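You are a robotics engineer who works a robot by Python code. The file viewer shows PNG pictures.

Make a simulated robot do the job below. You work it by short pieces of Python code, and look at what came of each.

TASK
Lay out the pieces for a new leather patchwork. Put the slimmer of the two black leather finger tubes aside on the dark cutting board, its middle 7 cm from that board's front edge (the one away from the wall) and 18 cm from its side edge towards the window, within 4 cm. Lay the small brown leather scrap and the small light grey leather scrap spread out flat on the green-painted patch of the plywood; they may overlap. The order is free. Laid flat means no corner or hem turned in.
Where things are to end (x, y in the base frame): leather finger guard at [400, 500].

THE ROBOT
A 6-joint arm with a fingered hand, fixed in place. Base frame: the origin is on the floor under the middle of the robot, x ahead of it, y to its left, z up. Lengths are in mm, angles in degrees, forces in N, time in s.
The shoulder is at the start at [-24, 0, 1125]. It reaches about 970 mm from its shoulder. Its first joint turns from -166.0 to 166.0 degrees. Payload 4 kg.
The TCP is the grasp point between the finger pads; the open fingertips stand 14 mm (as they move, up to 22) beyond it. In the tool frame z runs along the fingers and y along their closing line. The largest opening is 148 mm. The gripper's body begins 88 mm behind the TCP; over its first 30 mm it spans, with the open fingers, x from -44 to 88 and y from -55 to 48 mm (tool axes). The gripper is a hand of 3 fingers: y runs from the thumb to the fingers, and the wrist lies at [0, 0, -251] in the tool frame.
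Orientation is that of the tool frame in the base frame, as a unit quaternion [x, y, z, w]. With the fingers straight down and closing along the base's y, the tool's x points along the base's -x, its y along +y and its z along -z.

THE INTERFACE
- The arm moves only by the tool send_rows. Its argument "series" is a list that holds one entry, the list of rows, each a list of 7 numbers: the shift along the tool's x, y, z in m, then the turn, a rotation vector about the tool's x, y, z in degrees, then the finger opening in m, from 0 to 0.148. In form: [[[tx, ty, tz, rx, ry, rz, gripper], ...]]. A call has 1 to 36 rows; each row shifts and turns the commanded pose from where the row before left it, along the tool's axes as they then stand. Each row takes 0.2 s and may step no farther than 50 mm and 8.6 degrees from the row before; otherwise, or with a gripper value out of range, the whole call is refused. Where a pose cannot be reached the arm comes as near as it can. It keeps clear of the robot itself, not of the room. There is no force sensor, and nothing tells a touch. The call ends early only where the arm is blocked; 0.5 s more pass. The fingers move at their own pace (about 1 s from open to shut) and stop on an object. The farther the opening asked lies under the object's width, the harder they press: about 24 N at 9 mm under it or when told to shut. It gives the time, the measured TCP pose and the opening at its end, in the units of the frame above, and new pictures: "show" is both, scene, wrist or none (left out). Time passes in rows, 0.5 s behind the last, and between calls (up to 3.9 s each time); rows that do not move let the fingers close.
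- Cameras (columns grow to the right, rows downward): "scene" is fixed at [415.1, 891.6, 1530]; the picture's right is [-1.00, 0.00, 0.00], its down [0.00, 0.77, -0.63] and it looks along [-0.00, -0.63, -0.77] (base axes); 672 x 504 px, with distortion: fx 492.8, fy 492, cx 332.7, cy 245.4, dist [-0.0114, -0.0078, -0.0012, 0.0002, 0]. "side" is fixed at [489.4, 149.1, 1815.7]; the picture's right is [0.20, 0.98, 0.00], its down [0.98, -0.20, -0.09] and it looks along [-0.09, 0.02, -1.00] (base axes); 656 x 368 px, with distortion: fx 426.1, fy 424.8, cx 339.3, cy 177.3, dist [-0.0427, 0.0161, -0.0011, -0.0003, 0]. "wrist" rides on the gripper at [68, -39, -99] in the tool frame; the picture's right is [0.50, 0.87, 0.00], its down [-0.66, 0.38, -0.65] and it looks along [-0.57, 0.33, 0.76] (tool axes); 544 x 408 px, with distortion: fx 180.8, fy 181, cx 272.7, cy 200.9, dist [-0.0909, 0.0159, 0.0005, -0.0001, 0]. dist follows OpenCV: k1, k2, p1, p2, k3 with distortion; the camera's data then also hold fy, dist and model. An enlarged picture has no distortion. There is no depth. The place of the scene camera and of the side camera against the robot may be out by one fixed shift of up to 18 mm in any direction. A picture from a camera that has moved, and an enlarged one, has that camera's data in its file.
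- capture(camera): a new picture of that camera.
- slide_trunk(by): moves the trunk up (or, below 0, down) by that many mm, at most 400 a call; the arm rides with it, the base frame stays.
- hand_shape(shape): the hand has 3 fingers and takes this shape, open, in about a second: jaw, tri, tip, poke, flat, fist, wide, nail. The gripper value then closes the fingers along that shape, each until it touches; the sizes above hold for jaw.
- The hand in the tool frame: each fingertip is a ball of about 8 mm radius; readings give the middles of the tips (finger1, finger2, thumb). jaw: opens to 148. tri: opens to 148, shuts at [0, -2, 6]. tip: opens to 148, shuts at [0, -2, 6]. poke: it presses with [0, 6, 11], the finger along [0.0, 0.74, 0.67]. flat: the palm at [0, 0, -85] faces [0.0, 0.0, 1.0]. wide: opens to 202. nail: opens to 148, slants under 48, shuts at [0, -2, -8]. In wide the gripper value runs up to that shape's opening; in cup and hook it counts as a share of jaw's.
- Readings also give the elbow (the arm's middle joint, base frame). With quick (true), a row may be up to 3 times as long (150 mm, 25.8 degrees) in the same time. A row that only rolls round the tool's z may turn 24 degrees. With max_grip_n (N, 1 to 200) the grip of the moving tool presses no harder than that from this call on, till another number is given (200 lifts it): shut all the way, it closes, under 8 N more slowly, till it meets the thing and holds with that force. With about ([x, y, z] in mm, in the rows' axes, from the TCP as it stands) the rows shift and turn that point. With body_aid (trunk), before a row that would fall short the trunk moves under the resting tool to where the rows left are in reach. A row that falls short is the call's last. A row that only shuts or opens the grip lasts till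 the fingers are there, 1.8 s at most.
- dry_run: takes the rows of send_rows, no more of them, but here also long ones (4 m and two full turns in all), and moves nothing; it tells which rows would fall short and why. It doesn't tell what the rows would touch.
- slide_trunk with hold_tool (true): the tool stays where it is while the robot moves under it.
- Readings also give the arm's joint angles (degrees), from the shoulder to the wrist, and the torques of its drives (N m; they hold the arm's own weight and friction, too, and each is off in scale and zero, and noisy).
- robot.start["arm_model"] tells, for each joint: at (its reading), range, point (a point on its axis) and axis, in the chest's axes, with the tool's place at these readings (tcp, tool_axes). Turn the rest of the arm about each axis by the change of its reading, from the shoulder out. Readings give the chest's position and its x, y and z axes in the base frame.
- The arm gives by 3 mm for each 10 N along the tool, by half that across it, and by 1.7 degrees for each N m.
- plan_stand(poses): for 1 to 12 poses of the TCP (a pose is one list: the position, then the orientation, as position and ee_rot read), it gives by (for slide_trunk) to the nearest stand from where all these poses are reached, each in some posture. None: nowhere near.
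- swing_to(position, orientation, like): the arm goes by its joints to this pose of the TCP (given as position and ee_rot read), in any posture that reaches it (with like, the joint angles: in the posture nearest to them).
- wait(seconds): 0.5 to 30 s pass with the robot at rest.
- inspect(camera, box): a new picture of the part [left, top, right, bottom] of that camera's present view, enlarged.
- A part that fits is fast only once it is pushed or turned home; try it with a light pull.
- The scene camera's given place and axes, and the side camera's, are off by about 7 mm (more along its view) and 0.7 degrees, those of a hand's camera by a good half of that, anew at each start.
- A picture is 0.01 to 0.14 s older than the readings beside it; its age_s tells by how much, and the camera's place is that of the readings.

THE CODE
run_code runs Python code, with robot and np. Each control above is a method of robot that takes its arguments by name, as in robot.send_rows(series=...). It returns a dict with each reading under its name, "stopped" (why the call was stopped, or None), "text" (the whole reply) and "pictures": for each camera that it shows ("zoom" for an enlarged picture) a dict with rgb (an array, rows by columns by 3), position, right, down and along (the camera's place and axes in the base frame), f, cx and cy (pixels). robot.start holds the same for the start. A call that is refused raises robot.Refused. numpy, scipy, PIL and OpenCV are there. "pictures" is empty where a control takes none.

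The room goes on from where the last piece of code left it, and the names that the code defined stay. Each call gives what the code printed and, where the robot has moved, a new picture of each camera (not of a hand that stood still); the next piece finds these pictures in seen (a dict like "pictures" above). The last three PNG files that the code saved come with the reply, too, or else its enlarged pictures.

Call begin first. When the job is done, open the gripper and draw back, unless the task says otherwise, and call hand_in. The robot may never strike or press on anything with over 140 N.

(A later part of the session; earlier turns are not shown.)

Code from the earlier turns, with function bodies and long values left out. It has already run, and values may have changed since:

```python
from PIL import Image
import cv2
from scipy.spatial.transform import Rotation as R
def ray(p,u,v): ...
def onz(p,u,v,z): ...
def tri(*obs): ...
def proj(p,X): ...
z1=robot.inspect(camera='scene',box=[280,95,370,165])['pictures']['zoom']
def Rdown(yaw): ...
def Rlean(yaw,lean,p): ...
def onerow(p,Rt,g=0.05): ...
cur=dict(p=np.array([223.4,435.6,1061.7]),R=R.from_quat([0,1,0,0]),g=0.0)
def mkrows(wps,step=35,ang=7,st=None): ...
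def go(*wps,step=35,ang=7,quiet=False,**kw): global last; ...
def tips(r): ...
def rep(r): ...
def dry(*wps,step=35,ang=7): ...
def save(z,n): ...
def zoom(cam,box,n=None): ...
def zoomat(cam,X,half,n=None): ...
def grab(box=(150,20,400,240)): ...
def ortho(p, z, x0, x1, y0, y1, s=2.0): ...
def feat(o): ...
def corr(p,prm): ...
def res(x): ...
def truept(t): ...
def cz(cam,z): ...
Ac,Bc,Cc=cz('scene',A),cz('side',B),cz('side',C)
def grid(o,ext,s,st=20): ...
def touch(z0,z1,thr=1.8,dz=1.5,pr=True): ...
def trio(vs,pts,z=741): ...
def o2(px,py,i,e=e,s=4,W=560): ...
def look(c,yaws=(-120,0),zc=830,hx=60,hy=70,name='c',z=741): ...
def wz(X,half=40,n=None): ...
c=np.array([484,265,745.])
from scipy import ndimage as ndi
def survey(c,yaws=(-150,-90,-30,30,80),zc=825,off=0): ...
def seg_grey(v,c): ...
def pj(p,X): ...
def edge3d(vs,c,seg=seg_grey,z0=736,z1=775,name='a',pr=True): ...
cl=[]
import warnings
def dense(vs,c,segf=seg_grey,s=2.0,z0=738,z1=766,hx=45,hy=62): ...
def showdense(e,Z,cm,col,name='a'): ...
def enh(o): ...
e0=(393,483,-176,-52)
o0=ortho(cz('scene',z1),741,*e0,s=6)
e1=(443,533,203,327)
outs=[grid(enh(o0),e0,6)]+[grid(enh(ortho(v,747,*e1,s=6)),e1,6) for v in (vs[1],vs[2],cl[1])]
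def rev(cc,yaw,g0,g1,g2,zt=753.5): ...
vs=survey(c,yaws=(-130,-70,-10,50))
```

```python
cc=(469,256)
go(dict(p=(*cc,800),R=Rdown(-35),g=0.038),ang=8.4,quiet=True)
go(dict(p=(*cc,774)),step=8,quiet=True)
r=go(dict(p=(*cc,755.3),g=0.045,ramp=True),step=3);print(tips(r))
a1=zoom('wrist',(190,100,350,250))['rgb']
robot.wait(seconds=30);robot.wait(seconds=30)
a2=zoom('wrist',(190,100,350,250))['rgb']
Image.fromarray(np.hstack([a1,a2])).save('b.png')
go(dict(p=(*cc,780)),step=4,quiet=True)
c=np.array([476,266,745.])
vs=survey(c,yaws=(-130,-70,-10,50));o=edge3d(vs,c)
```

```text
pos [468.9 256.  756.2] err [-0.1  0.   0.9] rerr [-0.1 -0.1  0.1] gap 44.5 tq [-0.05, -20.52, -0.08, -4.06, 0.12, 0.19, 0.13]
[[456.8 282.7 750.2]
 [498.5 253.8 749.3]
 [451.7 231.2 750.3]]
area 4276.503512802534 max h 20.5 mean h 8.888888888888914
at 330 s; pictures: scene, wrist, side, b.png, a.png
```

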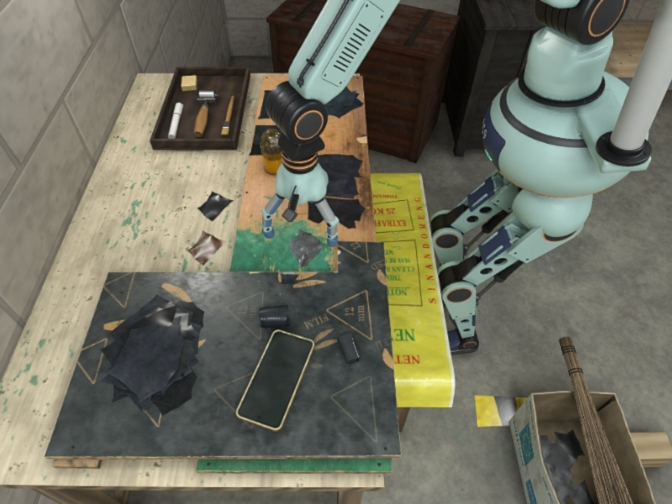

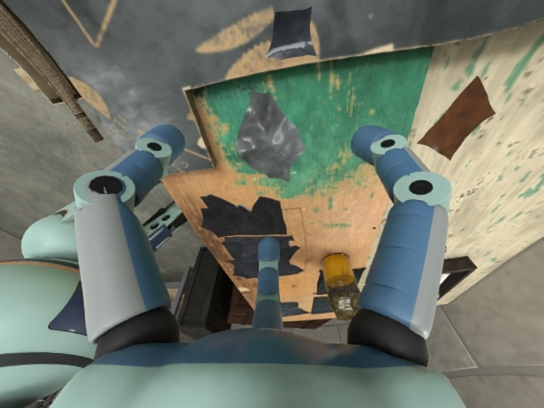

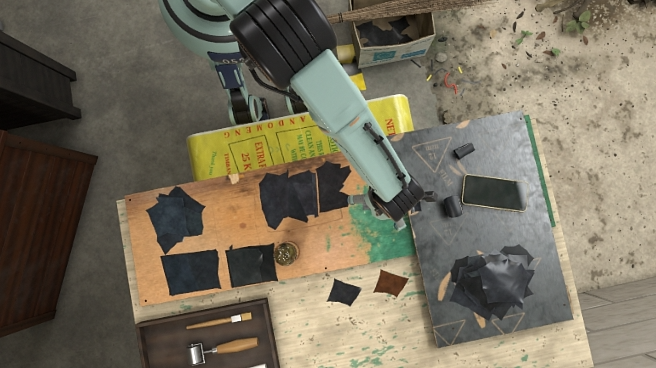

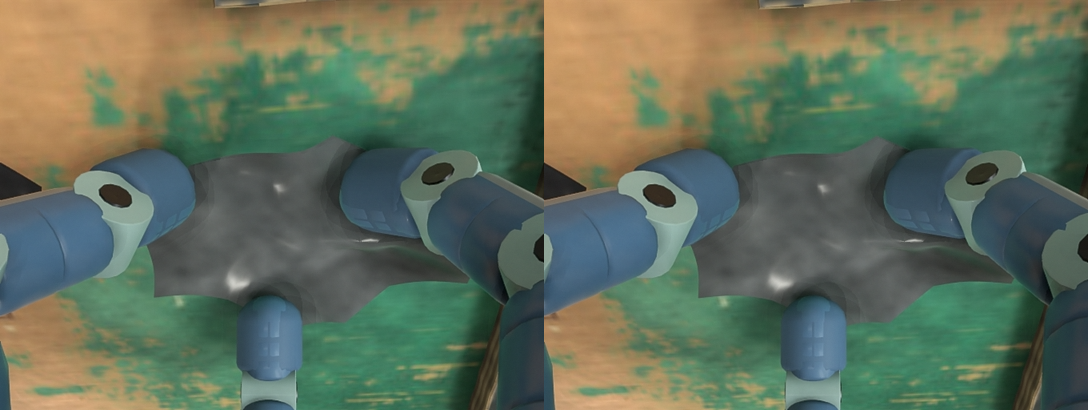

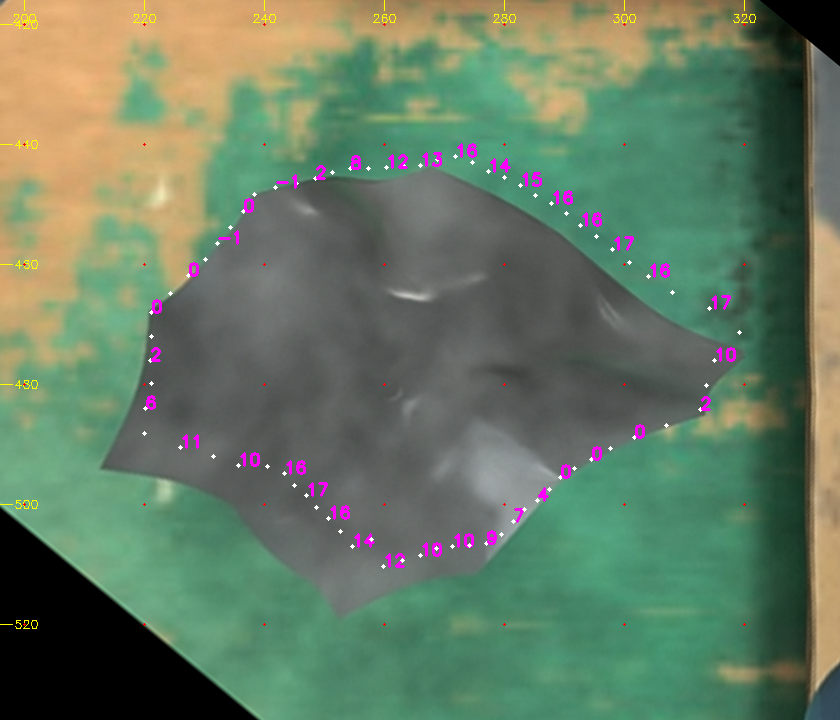

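```python
def area_top(v,cx,cy,z,segf=seg_grey):
    e=(cx-55,cx+55,cy-62,cy+62);o=ortho(v,z,*e,s=5)
    vv=dict(rgb=o,position=np.array([cx,cy,z+1000.]),right=np.array([0,1.,0]),down=np.array([1.,0,0]),along=np.array([0,0,-1.]),f=5000,cx=310,cy=275)
    m=segf(vv,(cx,cy,z));o=o.copy();o[m^ndi.binary_erosion(m)]=(255,0,0)
    return m.sum()/25,grid(o,e,5)
def away(): go(dict(p=(cur['p'][0],cur['p'][1],850)),dict(p=(330,330,900),R=Rdown(-30)),ang=8,quiet=True)
go(dict(p=(cur['p'][0],cur['p'][1],860)),dict(p=(400,90,900),R=Rdown(-30)),ang=8,quiet=True)
d1=cz('side',zoom('side',(325,170,435,232)))
a0,i0=area_top(Cc,438,-112,742);a1,i1=area_top(d1,476,266,749)
print(a0,a1,a1/a0)
Image.fromarray(np.hstack([i0,i1])).save('a.png')
```

```text
4795.28 4326.6 0.9022622245207789
at 333 s; pictures: scene, wrist, side, a.png
```

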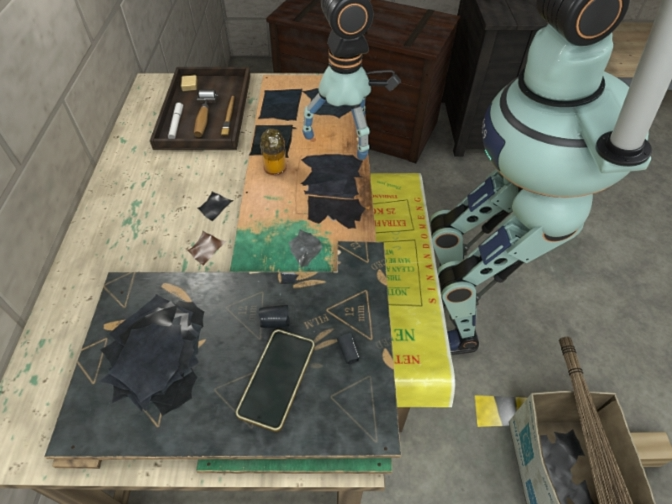

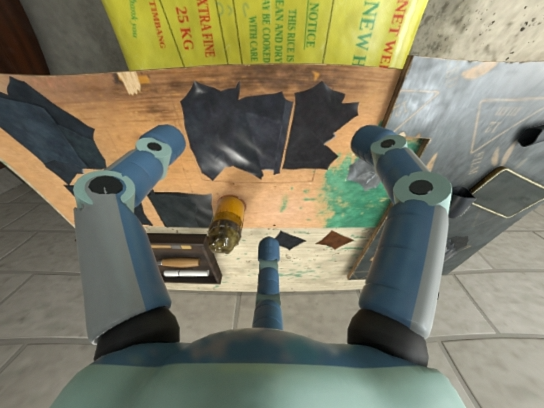

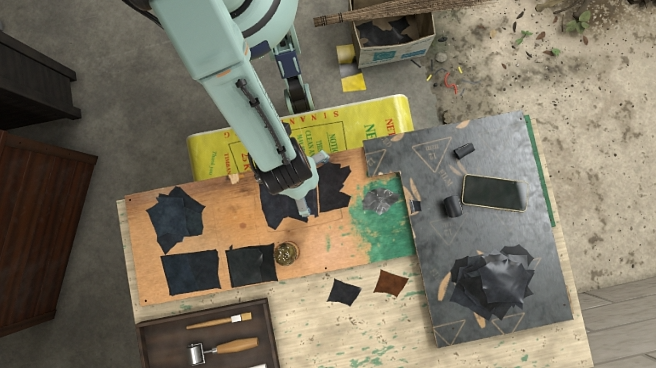

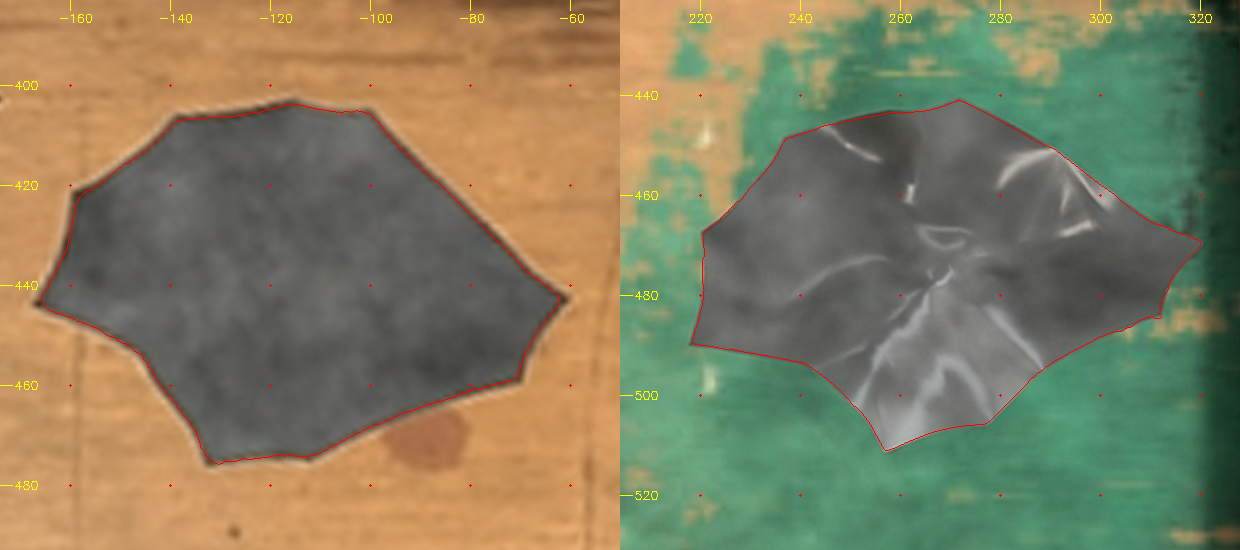

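```python
for p in ((685,250,744),(670,244,744),(660,240,744)):
    for lean in (6,8,10,12,14,16,18,20):
        t=robot.dry_run(series=[[onerow(p,Rlean(-70,lean,p))]])['text']
        if 'every row' in t: print(p,lean);break
        else: tt=t
    else: print(p,tt)
wp=[dict(p=(450,200,880)),dict(p=(590,250,830),R=Rlean(-40,8,(600,250)),g=0.12)]
print(dry(*wp));go(*wp)
robot.wait(seconds=0.5)
b1=wz((686,250,731),40,'a')
go(dict(p=(625,235,810),R=Rlean(60,12,(600,250))),ang=8);robot.wait(seconds=0.5)
b2=wz((686,250,731),70,'b')
e=(626,746,185,315)
Image.fromarray(np.hstack([grid(ortho(v,731,*e,s=5),e,5) for v in (b1,b2)])).save('c.png')
```

```text
(685, 250, 744) 10
(670, 244, 744) 6
(660, 240, 744) 6
every row is in reach
fingertips at the last pose, as now bent (base frame): [[567.0, 314.0, 826.0], [657.0, 238.0, 834.0], [547.0, 198.0, 817.0]]
pos [589.4 250.1 832.3] err [-0.6  0.1  2.3] rerr [-0.   0.1  0. ] gap 118.2 tq [-0.45, -22.21, -0.19, -5.62, 0.06, 0.06, 0.16]
pos [623.6 234.  812. ] err [-1.4 -1.   2. ] rerr [ 0.  -0.2  0.2] gap 118.2 tq [-0.39, -22.93, -0.11, -5.89, 0.04, -0.1, 0.16]
at 340 s; pictures: scene, wrist, side, a.png, b.png, c.png
```

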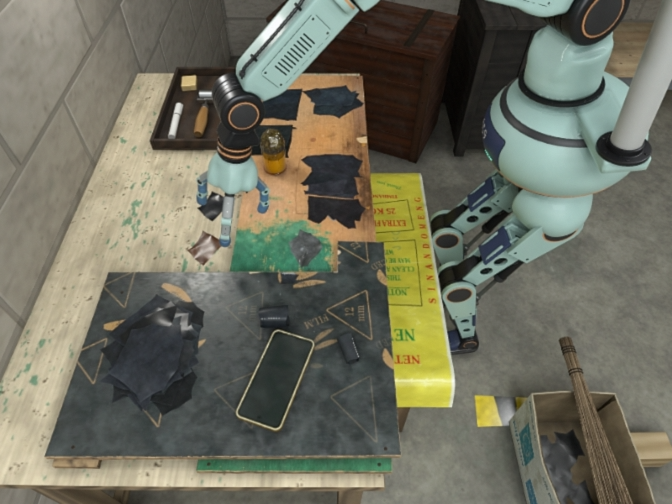

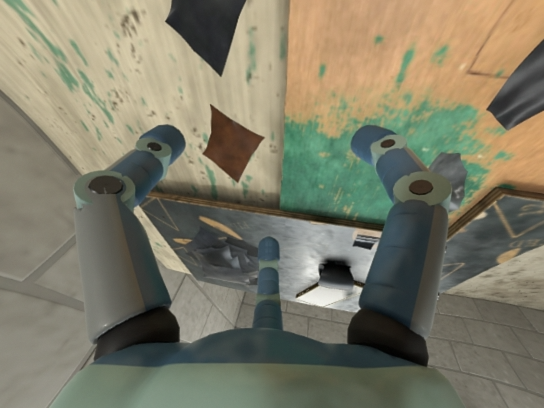

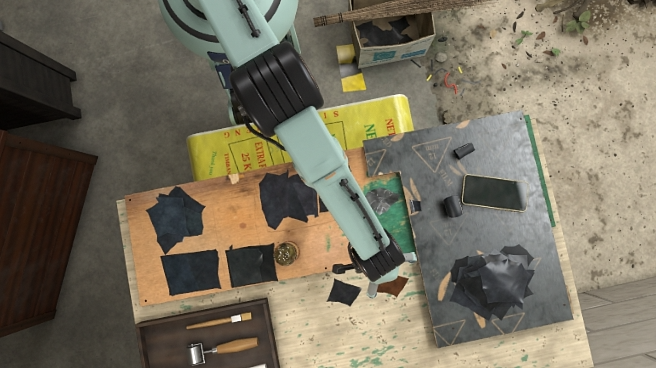

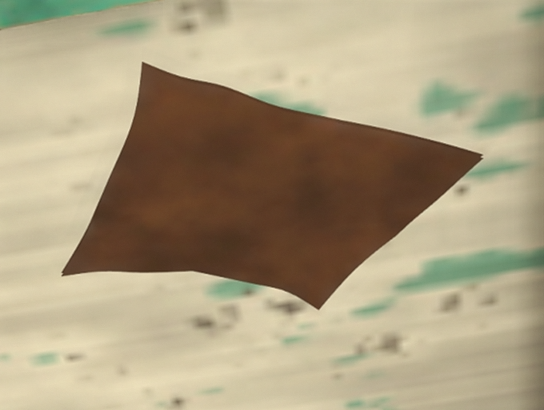

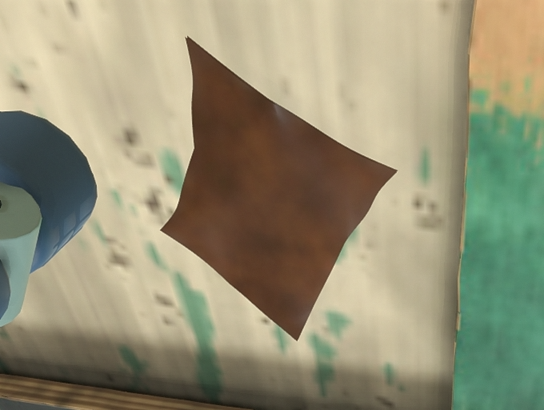

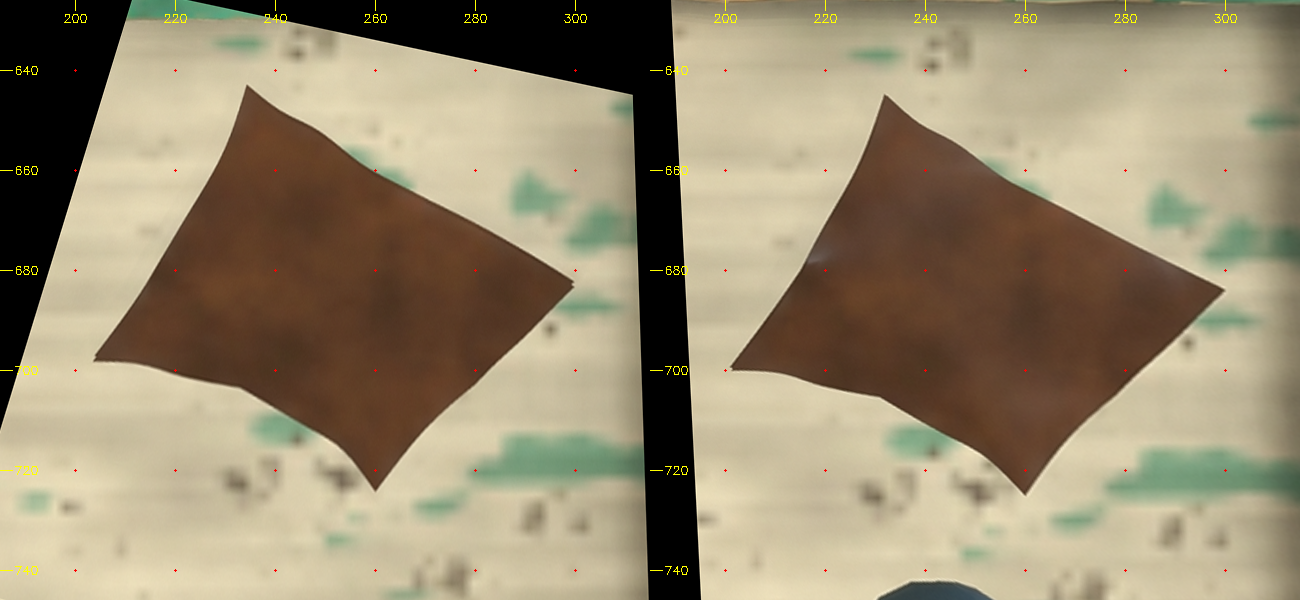

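```python
def Rl2(phi,lean):
    a=np.radians(phi);return R.from_rotvec(np.array([np.sin(a),-np.cos(a),0])*np.radians(lean))*Rdown(phi-30)
def tcp2(M,Rr,r): return np.array(M,float)-Rr.apply([0.433*r,-0.25*r,5.5])
Rb=Rl2(-25,17);M=np.array([684.5,249,739.])
wp=[dict(p=(625,240,815),R=Rlean(0,12,(600,250)),g=0.03),dict(p=tcp2(M+[-10,0,45],Rb,23),R=Rb),dict(p=tcp2(M+[0,0,14],Rb,23))]
t=dry(*wp,dict(p=tcp2(M+[0,0,-3],Rb,23)),dict(p=tcp2(M+[0,0,-3],Rb,9)),ang=8);print(t)
if 'every row' in t:
    r=go(*wp,ang=8,step=20,max_grip_n=5);print(tips(r),r['joint angles'],r['chest position'])
    zoom('wrist',(190,100,350,250),'a');zoomat('scene',M,40,'b')
```

```text
every row is in reach
fingertips at the last pose, as now bent (base frame): [[683.0, 314.0, 729.0], [747.0, 220.0, 759.0], [634.0, 207.0, 729.0]]
pos [692.7 245.3 764.9] err [-0.3  0.3  3.3] rerr [0.1 0.1 0.1] gap 30.2 tq [-0.08, -24.66, -0.07, -6.88, -0.01, 0.08, 0.1]
[[692.5 267.4 755.9]
 [713.6 234.9 765.5]
 [676.2 231.2 755.4]] [-22.6, 79.5, 0.0, 27.7, -18.7, 55.4, -3.7] [-54.0, 0.1, 1129.1]
at 344 s; pictures: scene, wrist, side, a.png, b.png
```

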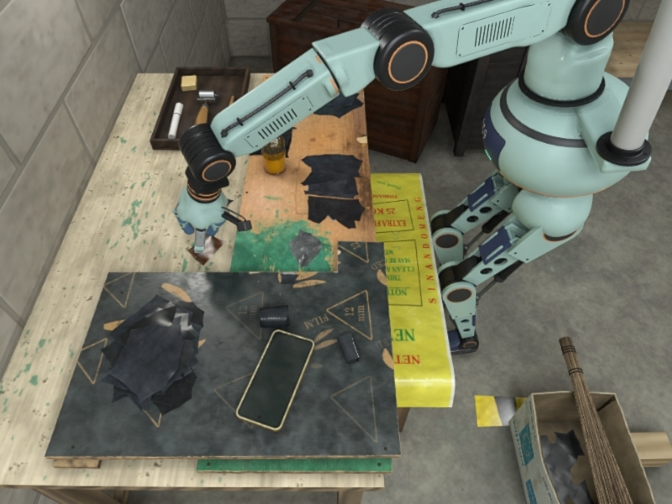

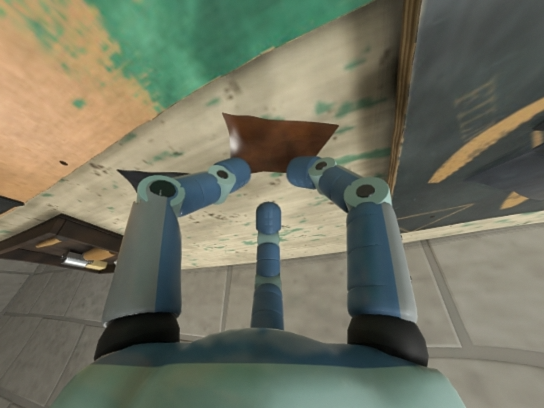

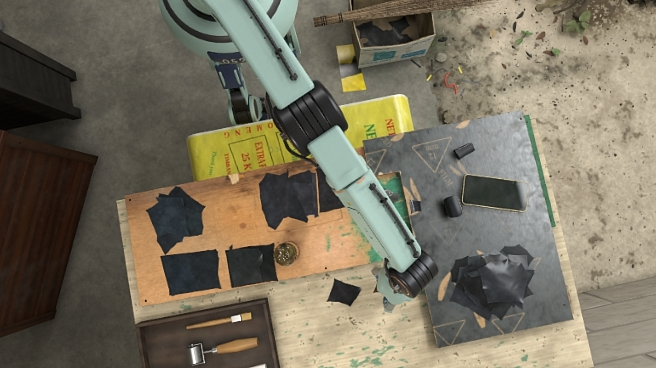

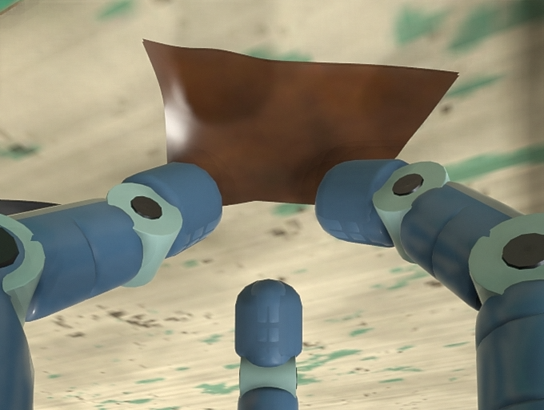

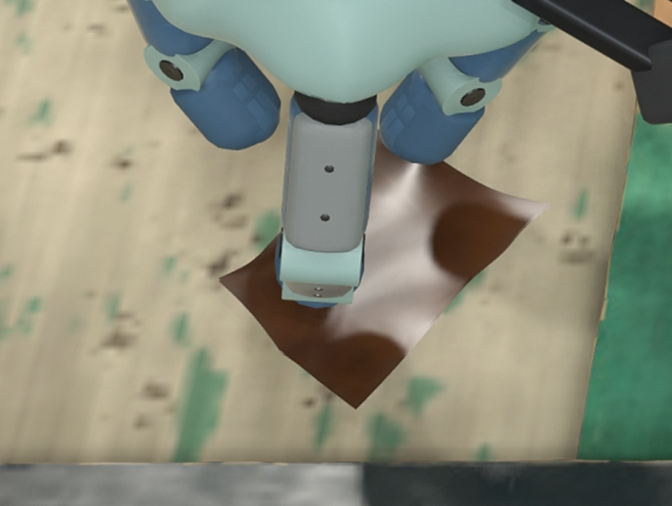

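```python
M=np.array([686,248,739.])
base=[]
for dz in np.arange(8,-7,-1.2):
    r=go(dict(p=tcp2(M+[0,0,dz],Rb,23.5)),quiet=True);tq=r['joint torques']
    print(round(dz,1),tips(r)[:,2],tq[1],tq[3])
    if len(base)<3: base.append(tq[1])
    elif tq[1]-np.mean(base)>1.4: break
print(tips(r))
zoom('wrist',(190,100,350,250),'a')
```

```text
8.0 [748.9 758.7 748.5] -24.87 -6.81
6.8 [748.5 758.3 748.2] -24.86 -7.27
5.6 [748.  757.8 747.7] -24.75 -7.16
4.4 [745.1 754.9 744.8] -24.5 -7.4
3.2 [743.1 752.9 742.8] -24.36 -7.05
2.0 [742.6 752.4 742.3] -24.36 -7.25
0.8 [740.9 750.7 740.6] -24.56 -7.06
-0.4 [740.  749.8 739.7] -24.89 -7.34
-1.6 [738.9 748.7 738.6] -24.77 -7.22
-2.8 [738.2 748.  737.9] -24.62 -7.22
-4.0 [738.  747.8 737.5] -23.79 -6.34
-5.2 [737.8 747.6 738.2] -21.86 -5.55
[[694.2 265.4 737.8]
 [715.3 233.  747.6]
 [677.3 229.3 738.2]]
at 349 s; pictures: scene, wrist, side, a.png
```

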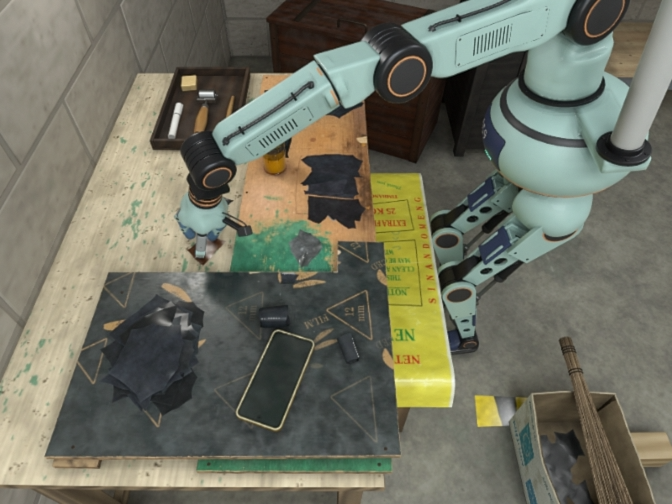

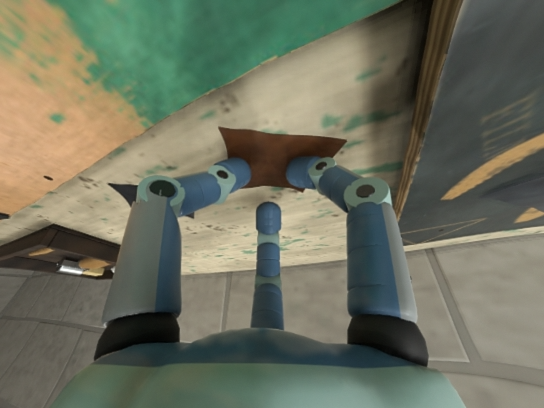

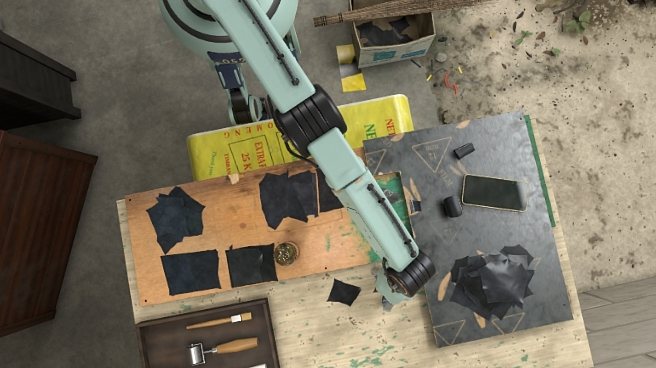

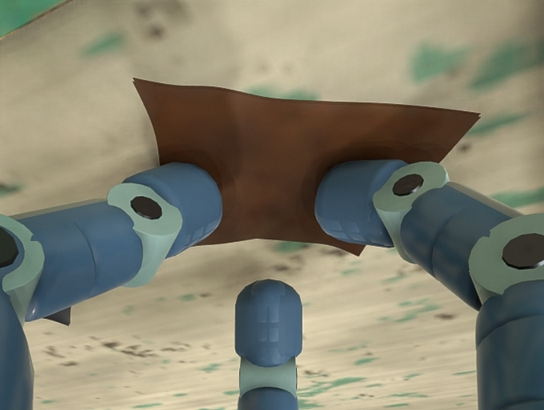

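```python
ims=[]
go(dict(p=tcp2(M+[0,0,-3.8],Rb,23.5)),quiet=True)
for g in (0.024,0.018,0.012,0.006):
    rr=7+g*1000*0.52
    r=go(dict(p=tcp2(M+[0,0,-3.8],Rb,rr),g=g,ramp=True,n=2),max_grip_n=5);print(g,tips(r).ravel(),r['fingertips'])
    ims.append(zoom('wrist',(210,115,330,215))['rgb'])
Image.fromarray(np.vstack([np.hstack(ims[:2]),np.hstack(ims[2:])])).save('a.png')
zoomat('scene',M,35,'b')
```

```text
pos [692.1 243.8 746.7] err [-0.9 -0.9  3.4] rerr [-0.1  0.   0.2] gap 25.2 tq [-0.44, -24.89, -0.2, -6.72, -0.03, 0.07, 0.11]
0.024 [692.  259.2 741.2 707.2 237.  747.4 679.  232.8 740. ] [[13.8, 8.2, 3.3], [-13.8, 8.1, 4.2], [0.0, -17.8, 4.3]]
pos [690.  244.7 745.9] err [-1.6 -0.7  3. ] rerr [-0.1  0.   0.2] gap 16.7 tq [-0.58, -23.23, -0.3, -6.12, 0.1, 0.03, 0.12]
0.018 [690.7 261.2 738.  705.7 236.8 745.  679.1 235.3 738. ] [[14.8, 9.1, 5.7], [-14.6, 7.8, 6.0], [0.4, -15.3, 5.8]]
pos [689.8 245.8 743.3] err [-0.5 -0.2  0.9] rerr [-0.1  0.   0.2] gap 14.6 tq [0.13, -24.62, 0.01, -7.01, -0.15, 0.07, 0.17]
0.012 [689.5 253.3 739.4 698.  242.8 743.1 682.7 239.1 739.1] [[7.1, 3.6, 2.7], [-6.8, 4.7, 2.7], [-0.4, -10.2, 3.0]]
pos [688.8 245.8 744. ] err [-0.1 -0.8  2.1] rerr [-0.1  0.   0.2] gap 10.7 tq [-0.48, -24.5, -0.13, -6.86, -0.06, 0.06, 0.11]
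0.006 [689.1 252.  738.7 697.  241.8 742.6 681.8 239.5 738.2] [[6.2, 3.1, 4.4], [-7.3, 4.0, 4.0], [0.2, -10.1, 4.5]]
at 358 s; pictures: scene, wrist, side, a.png, b.png
```

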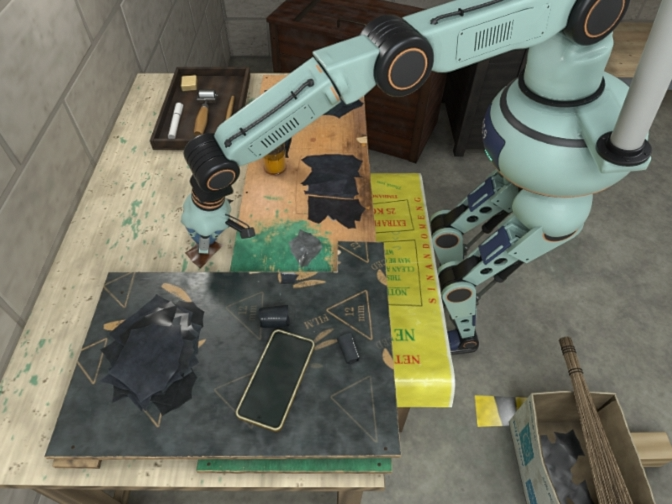

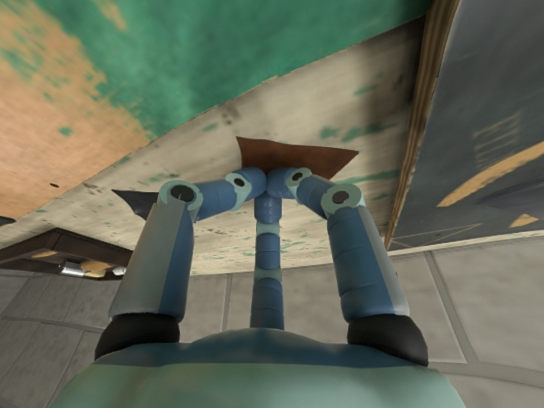

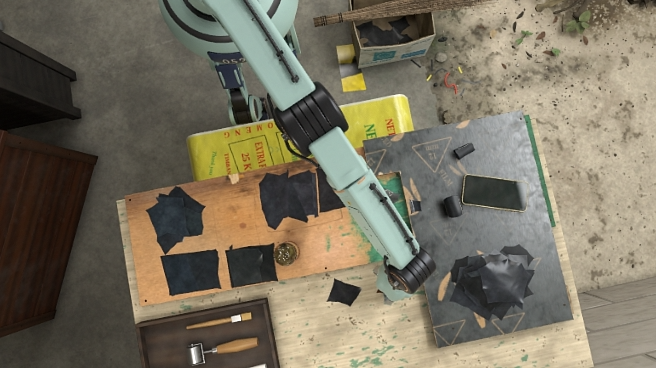

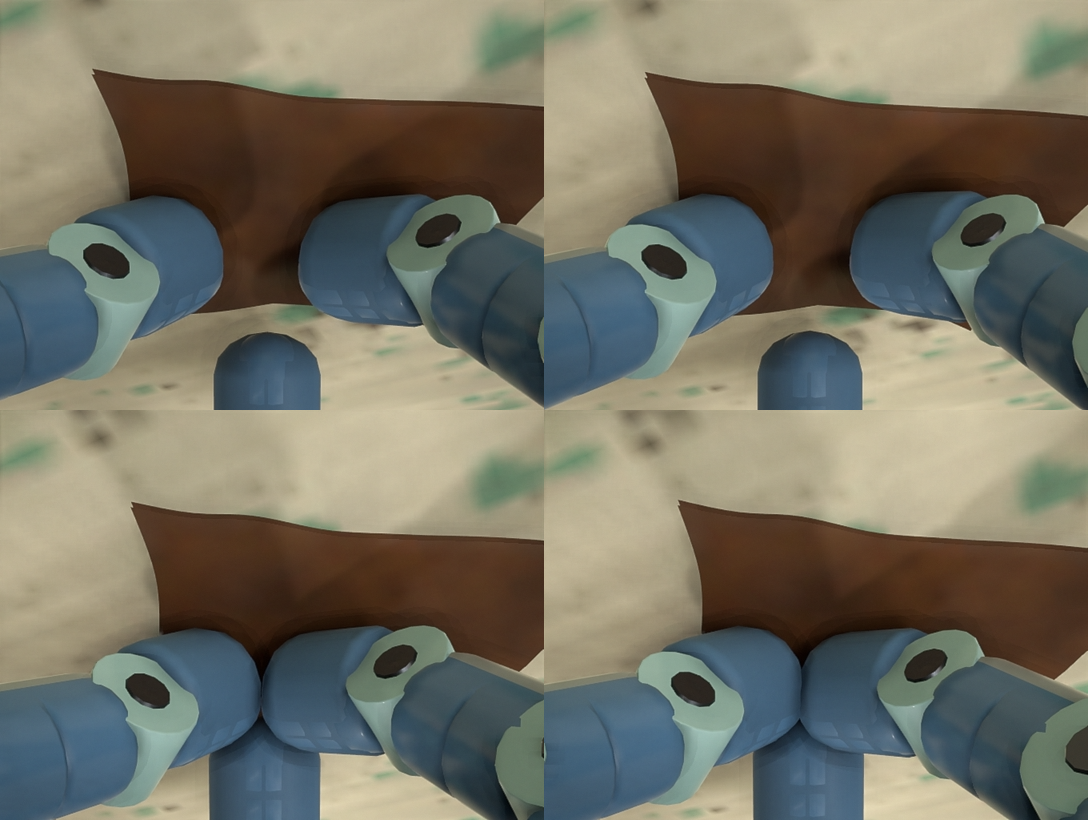

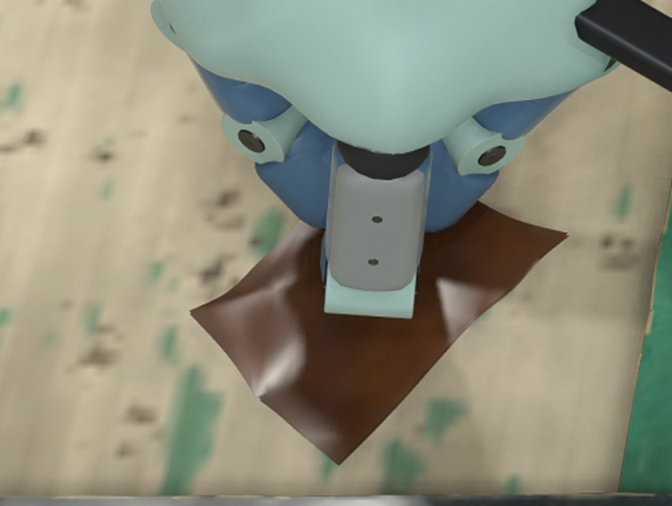

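```python
go(dict(p=cur['p']+[0,0,12]),step=4,quiet=True)
go(dict(p=tcp2(M+[0,0,35],Rb,30),g=0.075),step=10,max_grip_n=15);robot.wait(seconds=0.5)
b1=cz('wrist',zoom('wrist',(200,80,350,200)));b2=cz('scene',zoomat('scene',M,40))
e=(626,746,185,315)
Image.fromarray(np.hstack([grid(ortho(v,731,*e,s=5),e,5) for v in (b1,b2)])).save('c.png')
```

```text
pos [696.5 241.8 785.7] err [-1.  -0.8  2.1] rerr [-0.1  0.   0.2] gap 75.0 tq [-0.54, -23.89, -0.28, -7.1, 0.01, 0.13, 0.12]
at 360 s; pictures: scene, wrist, side, c.png
```

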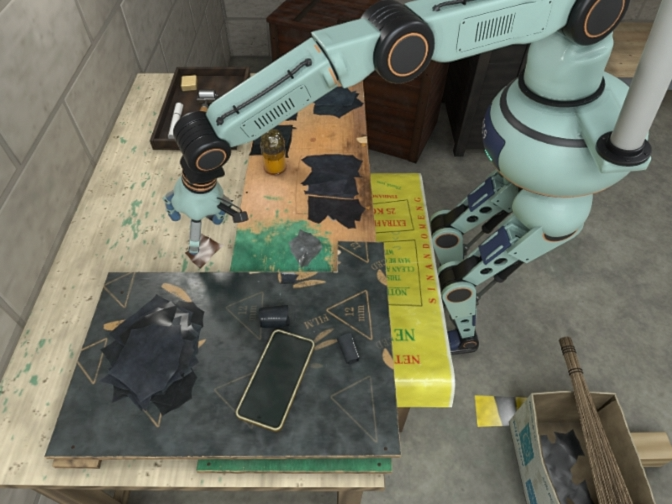

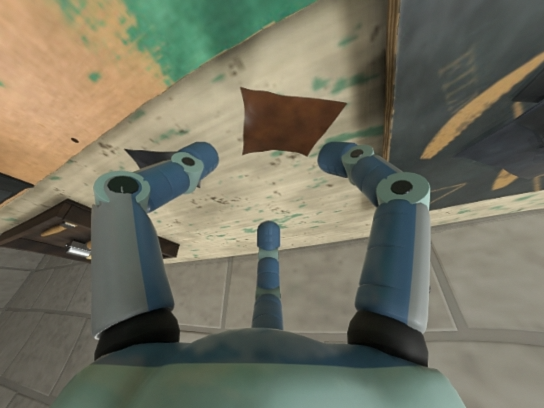

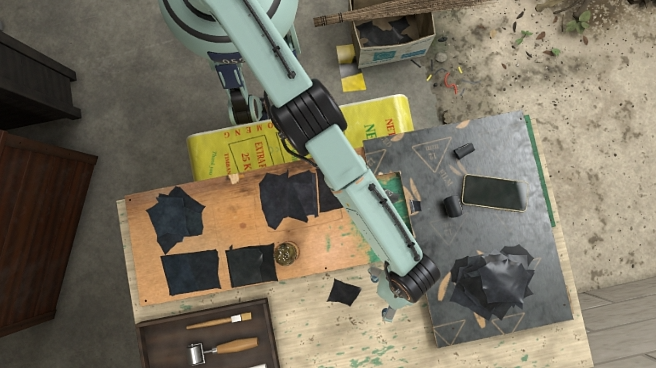

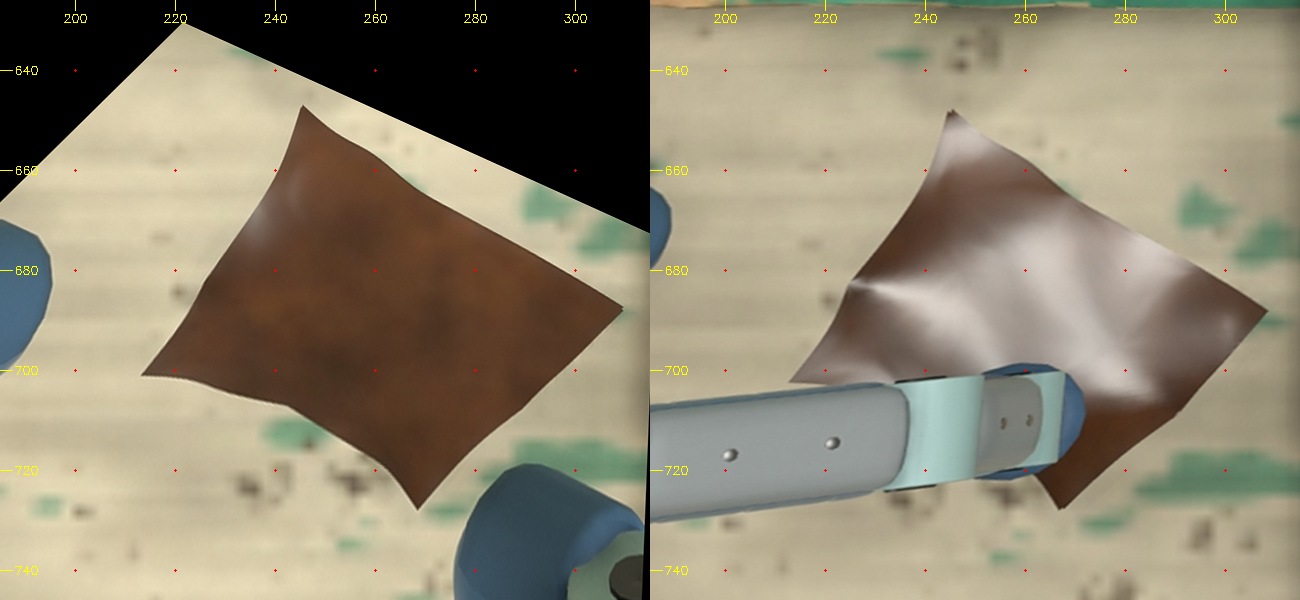

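```python
Rb=Rl2(-24,18);M=np.array([689.5,258,739.])
wp=[dict(p=tcp2(M+[0,0,20],Rb,26),R=Rb,g=0.036),dict(n=2),dict(p=tcp2(M+[0,0,2],Rb,26),step=6),dict(p=tcp2(M+[0,0,-7],Rb,26),step=2)]
t=dry(*wp);print(t)
if 'every row' in t:
    r=go(*wp,max_grip_n=12);print(tips(r),r['joint angles'])
    ims=[zoom('wrist',(200,105,340,215))['rgb']]
    for g in (0.027,0.018,0.009):
        rr=6+g*1000*0.5
        r=go(dict(p=tcp2(M+[0,0,-7.5],Rb,rr),g=g,ramp=True,n=2));print(g,tips(r).ravel(),r['fingertips'])
        ims.append(zoom('wrist',(200,105,340,215))['rgb'])
    Image.fromarray(np.vstack([np.hstack(ims[:2]),np.hstack(ims[2:])])).save('a.png')
    zoomat('scene',M,35,'b')
```

```text
every row is in reach
fingertips at the last pose, as now bent (base frame): [[696.0, 297.0, 731.0], [738.0, 235.0, 752.0], [664.0, 226.0, 731.0]]
pos [697.1 253.  746.5] err [-2.1 -0.7  5.3] rerr [-0.  -0.2  0.2] gap 36.4 tq [-0.34, -19.46, -0.07, -4.42, 0.38, 0.47, 0.11]
[[697.1 277.8 737.3]
 [721.2 242.7 748.9]
 [679.  237.8 738.4]] [-23.2, 86.9, 0.0, 11.9, -18.5, 62.0, -6.5]
pos [695.4 253.5 742.4] err [-1.  -1.4  2.7] rerr [ 0.  -0.1  0.2] gap 25.4 tq [-0.61, -23.03, -0.14, -6.45, 0.01, 0.12, 0.15]
0.027 [694.6 263.9 738.1 704.2 247.8 743.8 684.7 244.9 738.1] [[9.8, 4.9, 2.6], [-9.7, 3.7, 1.9], [0.3, -14.2, 2.1]]
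pos [693.3 257.1 743.3] err [-1.2  1.3  4.3] rerr [-0.1 -0.2  0.1] gap 17.1 tq [-0.05, -21.44, -0.17, -5.07, -0.04, -0.29, 0.18]
0.018 [694.1 268.3 737.9 704.2 252.4 742.6 684.1 249.1 737.6] [[9.9, 6.5, 3.9], [-9.5, 5.6, 4.4], [0.3, -12.9, 3.8]]
pos [691.  256.3 743.2] err [-1.5 -0.4  4.8] rerr [-0.  -0.2  0.2] gap 14.6 tq [-0.88, -20.85, 0.08, -5.0, 0.2, 0.51, 0.16]
0.009 [691.1 265.2 738.4 700.1 252.8 742.8 684.  249.6 738.8] [[8.3, 4.7, 3.5], [-7.7, 5.0, 3.4], [-0.2, -10.2, 3.0]]
at 367 s; pictures: scene, wrist, side, a.png, b.png
```

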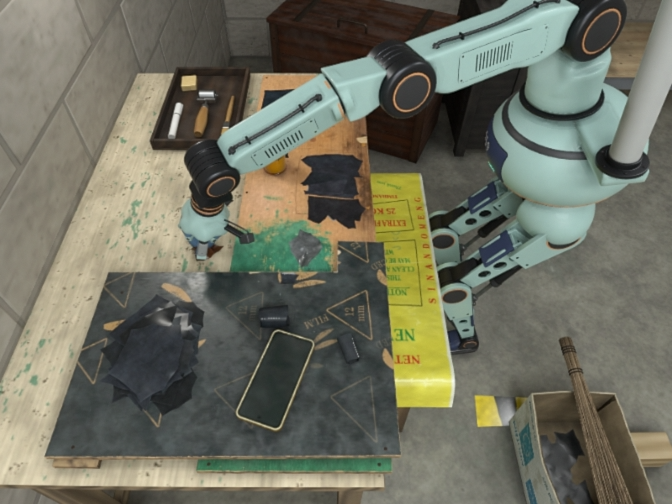

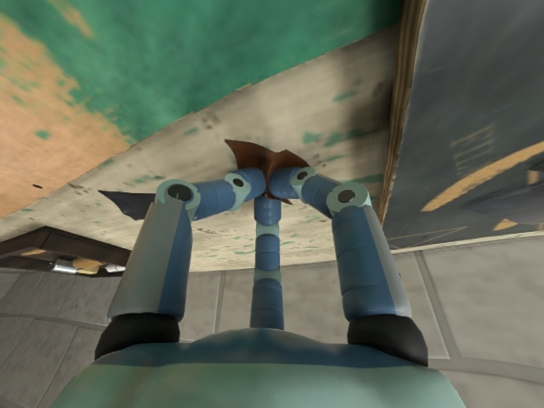

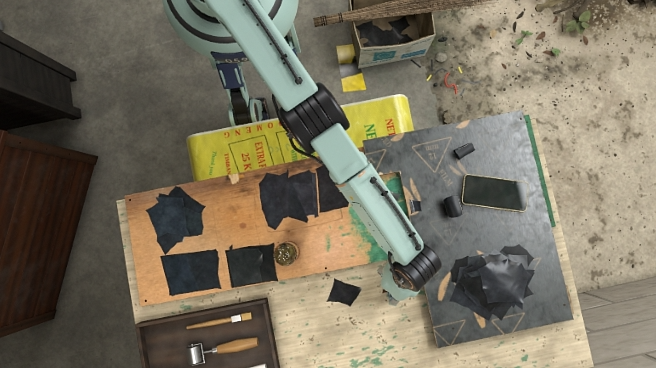

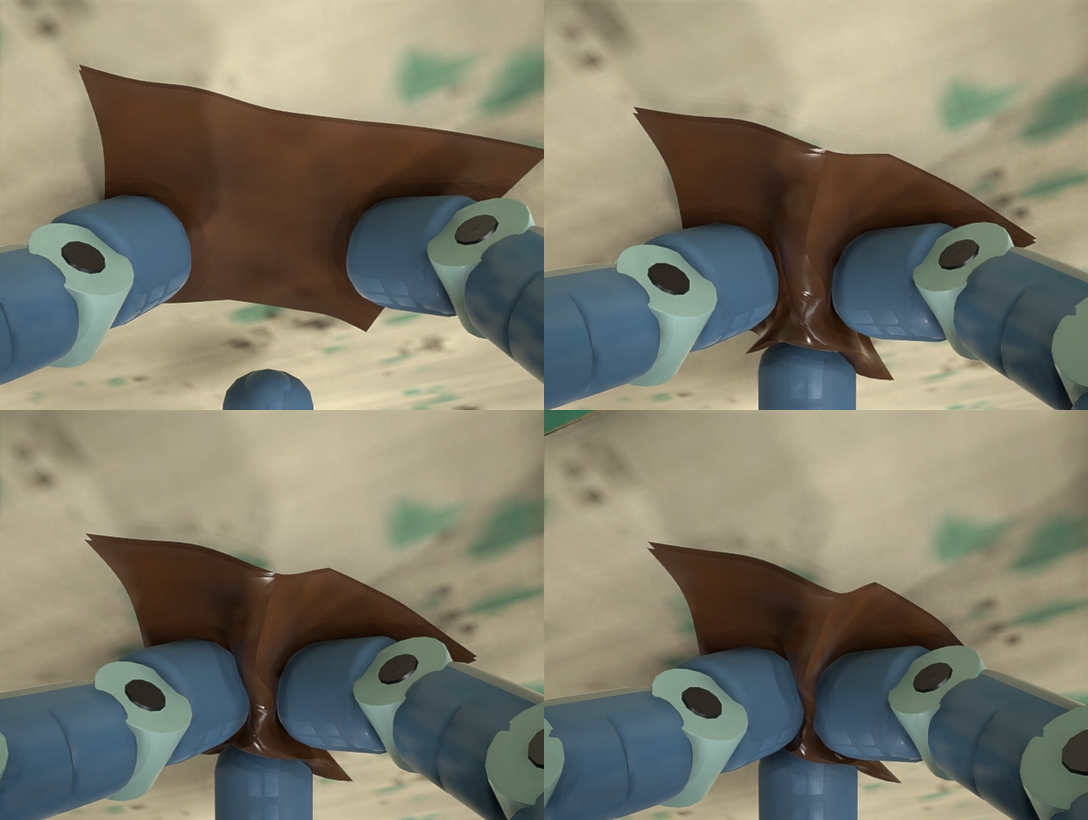

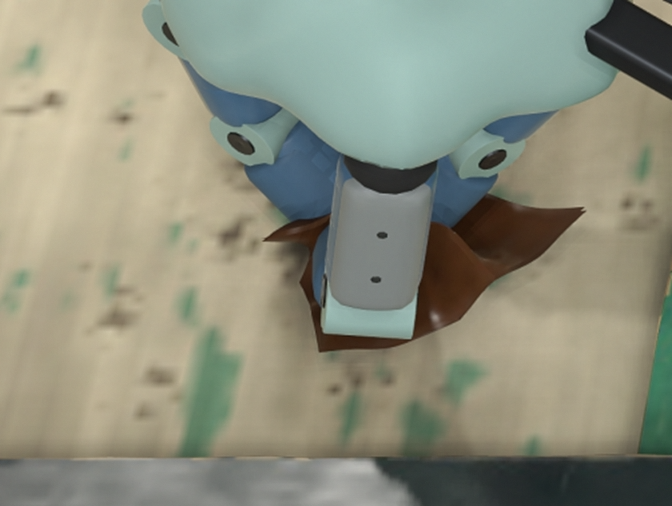

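```python
p0=cur['p'].copy()
go(dict(p=p0+[0,0,18]),step=4)
r=go(dict(p=p0+[-15,0,55]),step=10);print(r['fingertips'],r['chest position'],r['trunk travel left (down, up)'])
zoom('wrist',(200,105,340,215),'a');zoomat('scene',cur['p']-[0,0,10],40,'b')
```

```text
pos [691.9 256.6 757.7] err [-0.6 -0.1  1.3] rerr [-0.2 -0.1  0.2] gap 10.5 tq [-0.81, -24.1, -0.27, -7.31, -0.08, 0.12, 0.1]
pos [676.3 257.5 795.7] err [-1.2  0.8  2.3] rerr [-0.1 -0.2  0.1] gap 10.4 tq [-0.76, -23.71, -0.05, -7.06, 0.02, 0.12, 0.08]
[[9.3, 5.2, 3.9], [-9.2, 4.5, 5.1], [0.0, -10.7, 5.3]] [-61.0, 0.5, 1101.0] [-253.0, 64.0]
at 369 s; pictures: scene, wrist, side, a.png, b.png
```

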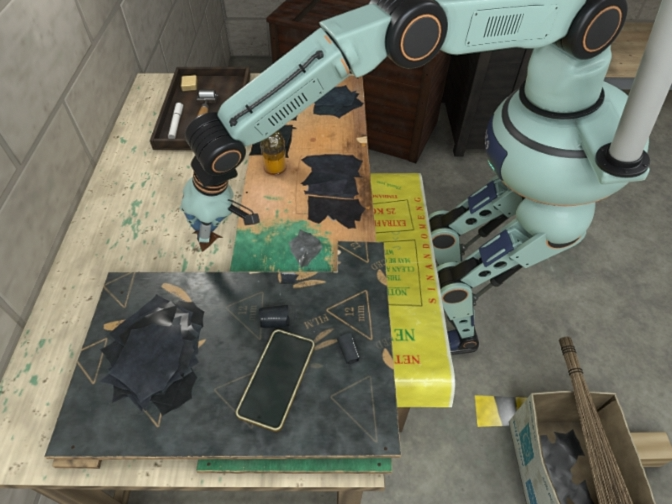

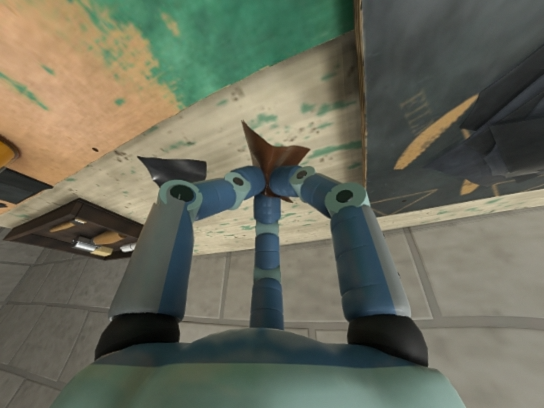

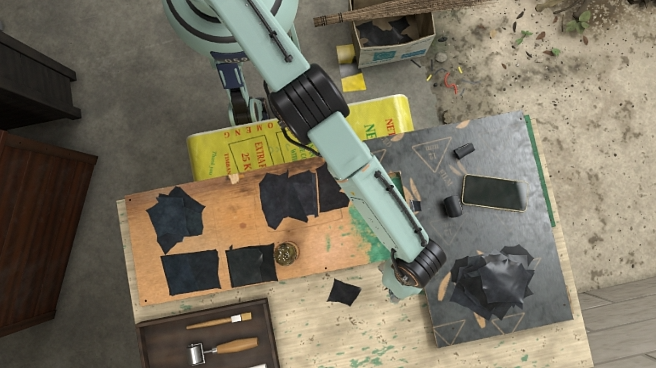

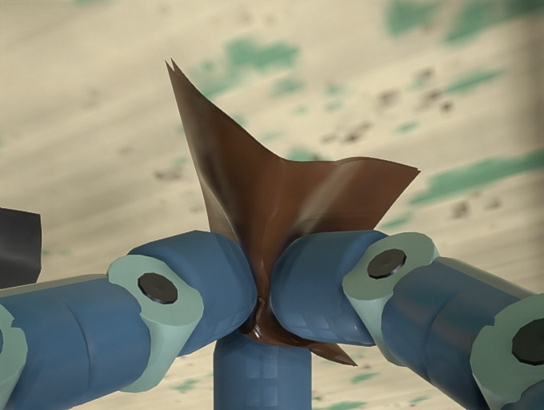

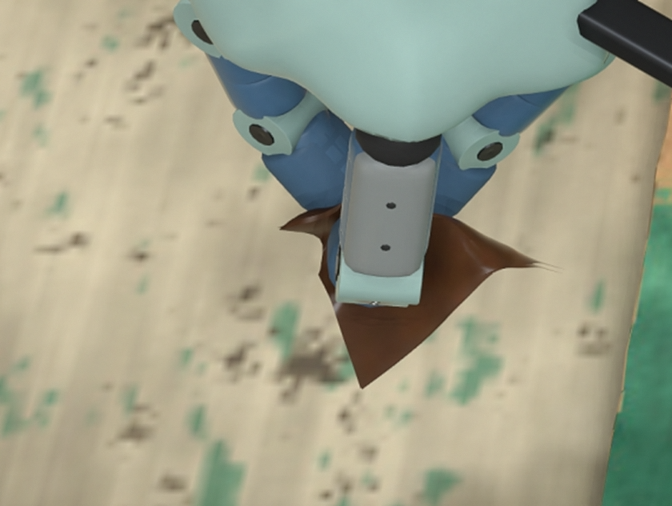

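```python
M2=np.array([566,267,749.])
wp=[dict(p=tcp2(M2+[0,0,40],Rb,10.5))]
print(dry(*wp));go(*wp,step=15)
ims=[]
for dz in (20,12,5):
    r=go(dict(p=tcp2(M2+[0,0,dz],Rb,10.5)),step=5,quiet=True);print(tips(r)[:,2])
    ims.append(zoom('wrist',(200,105,340,215))['rgb'])
ims.append(zoomat('scene',M2,36)['rgb'][48:458,64:608])
Image.fromarray(np.vstack([np.hstack(ims[:2]),np.hstack(ims[2:])])).save('a.png')
```

```text
every row is in reach
fingertips at the last pose, as now bent (base frame): [[568.0, 275.0, 793.0], [577.0, 260.0, 796.0], [561.0, 258.0, 792.0]]
pos [567.2 266.8 798.8] err [-1.8  1.1  2.9] rerr [0.1 0.1 0.2] gap 10.4 tq [-0.37, -20.92, -0.09, -5.81, -0.02, 0.22, 0.11]
[772.4 776.1 771.1]
[764.4 768.1 763.1]
[758.8 762.5 757.5]
at 374 s; pictures: scene, wrist, side, a.png
```

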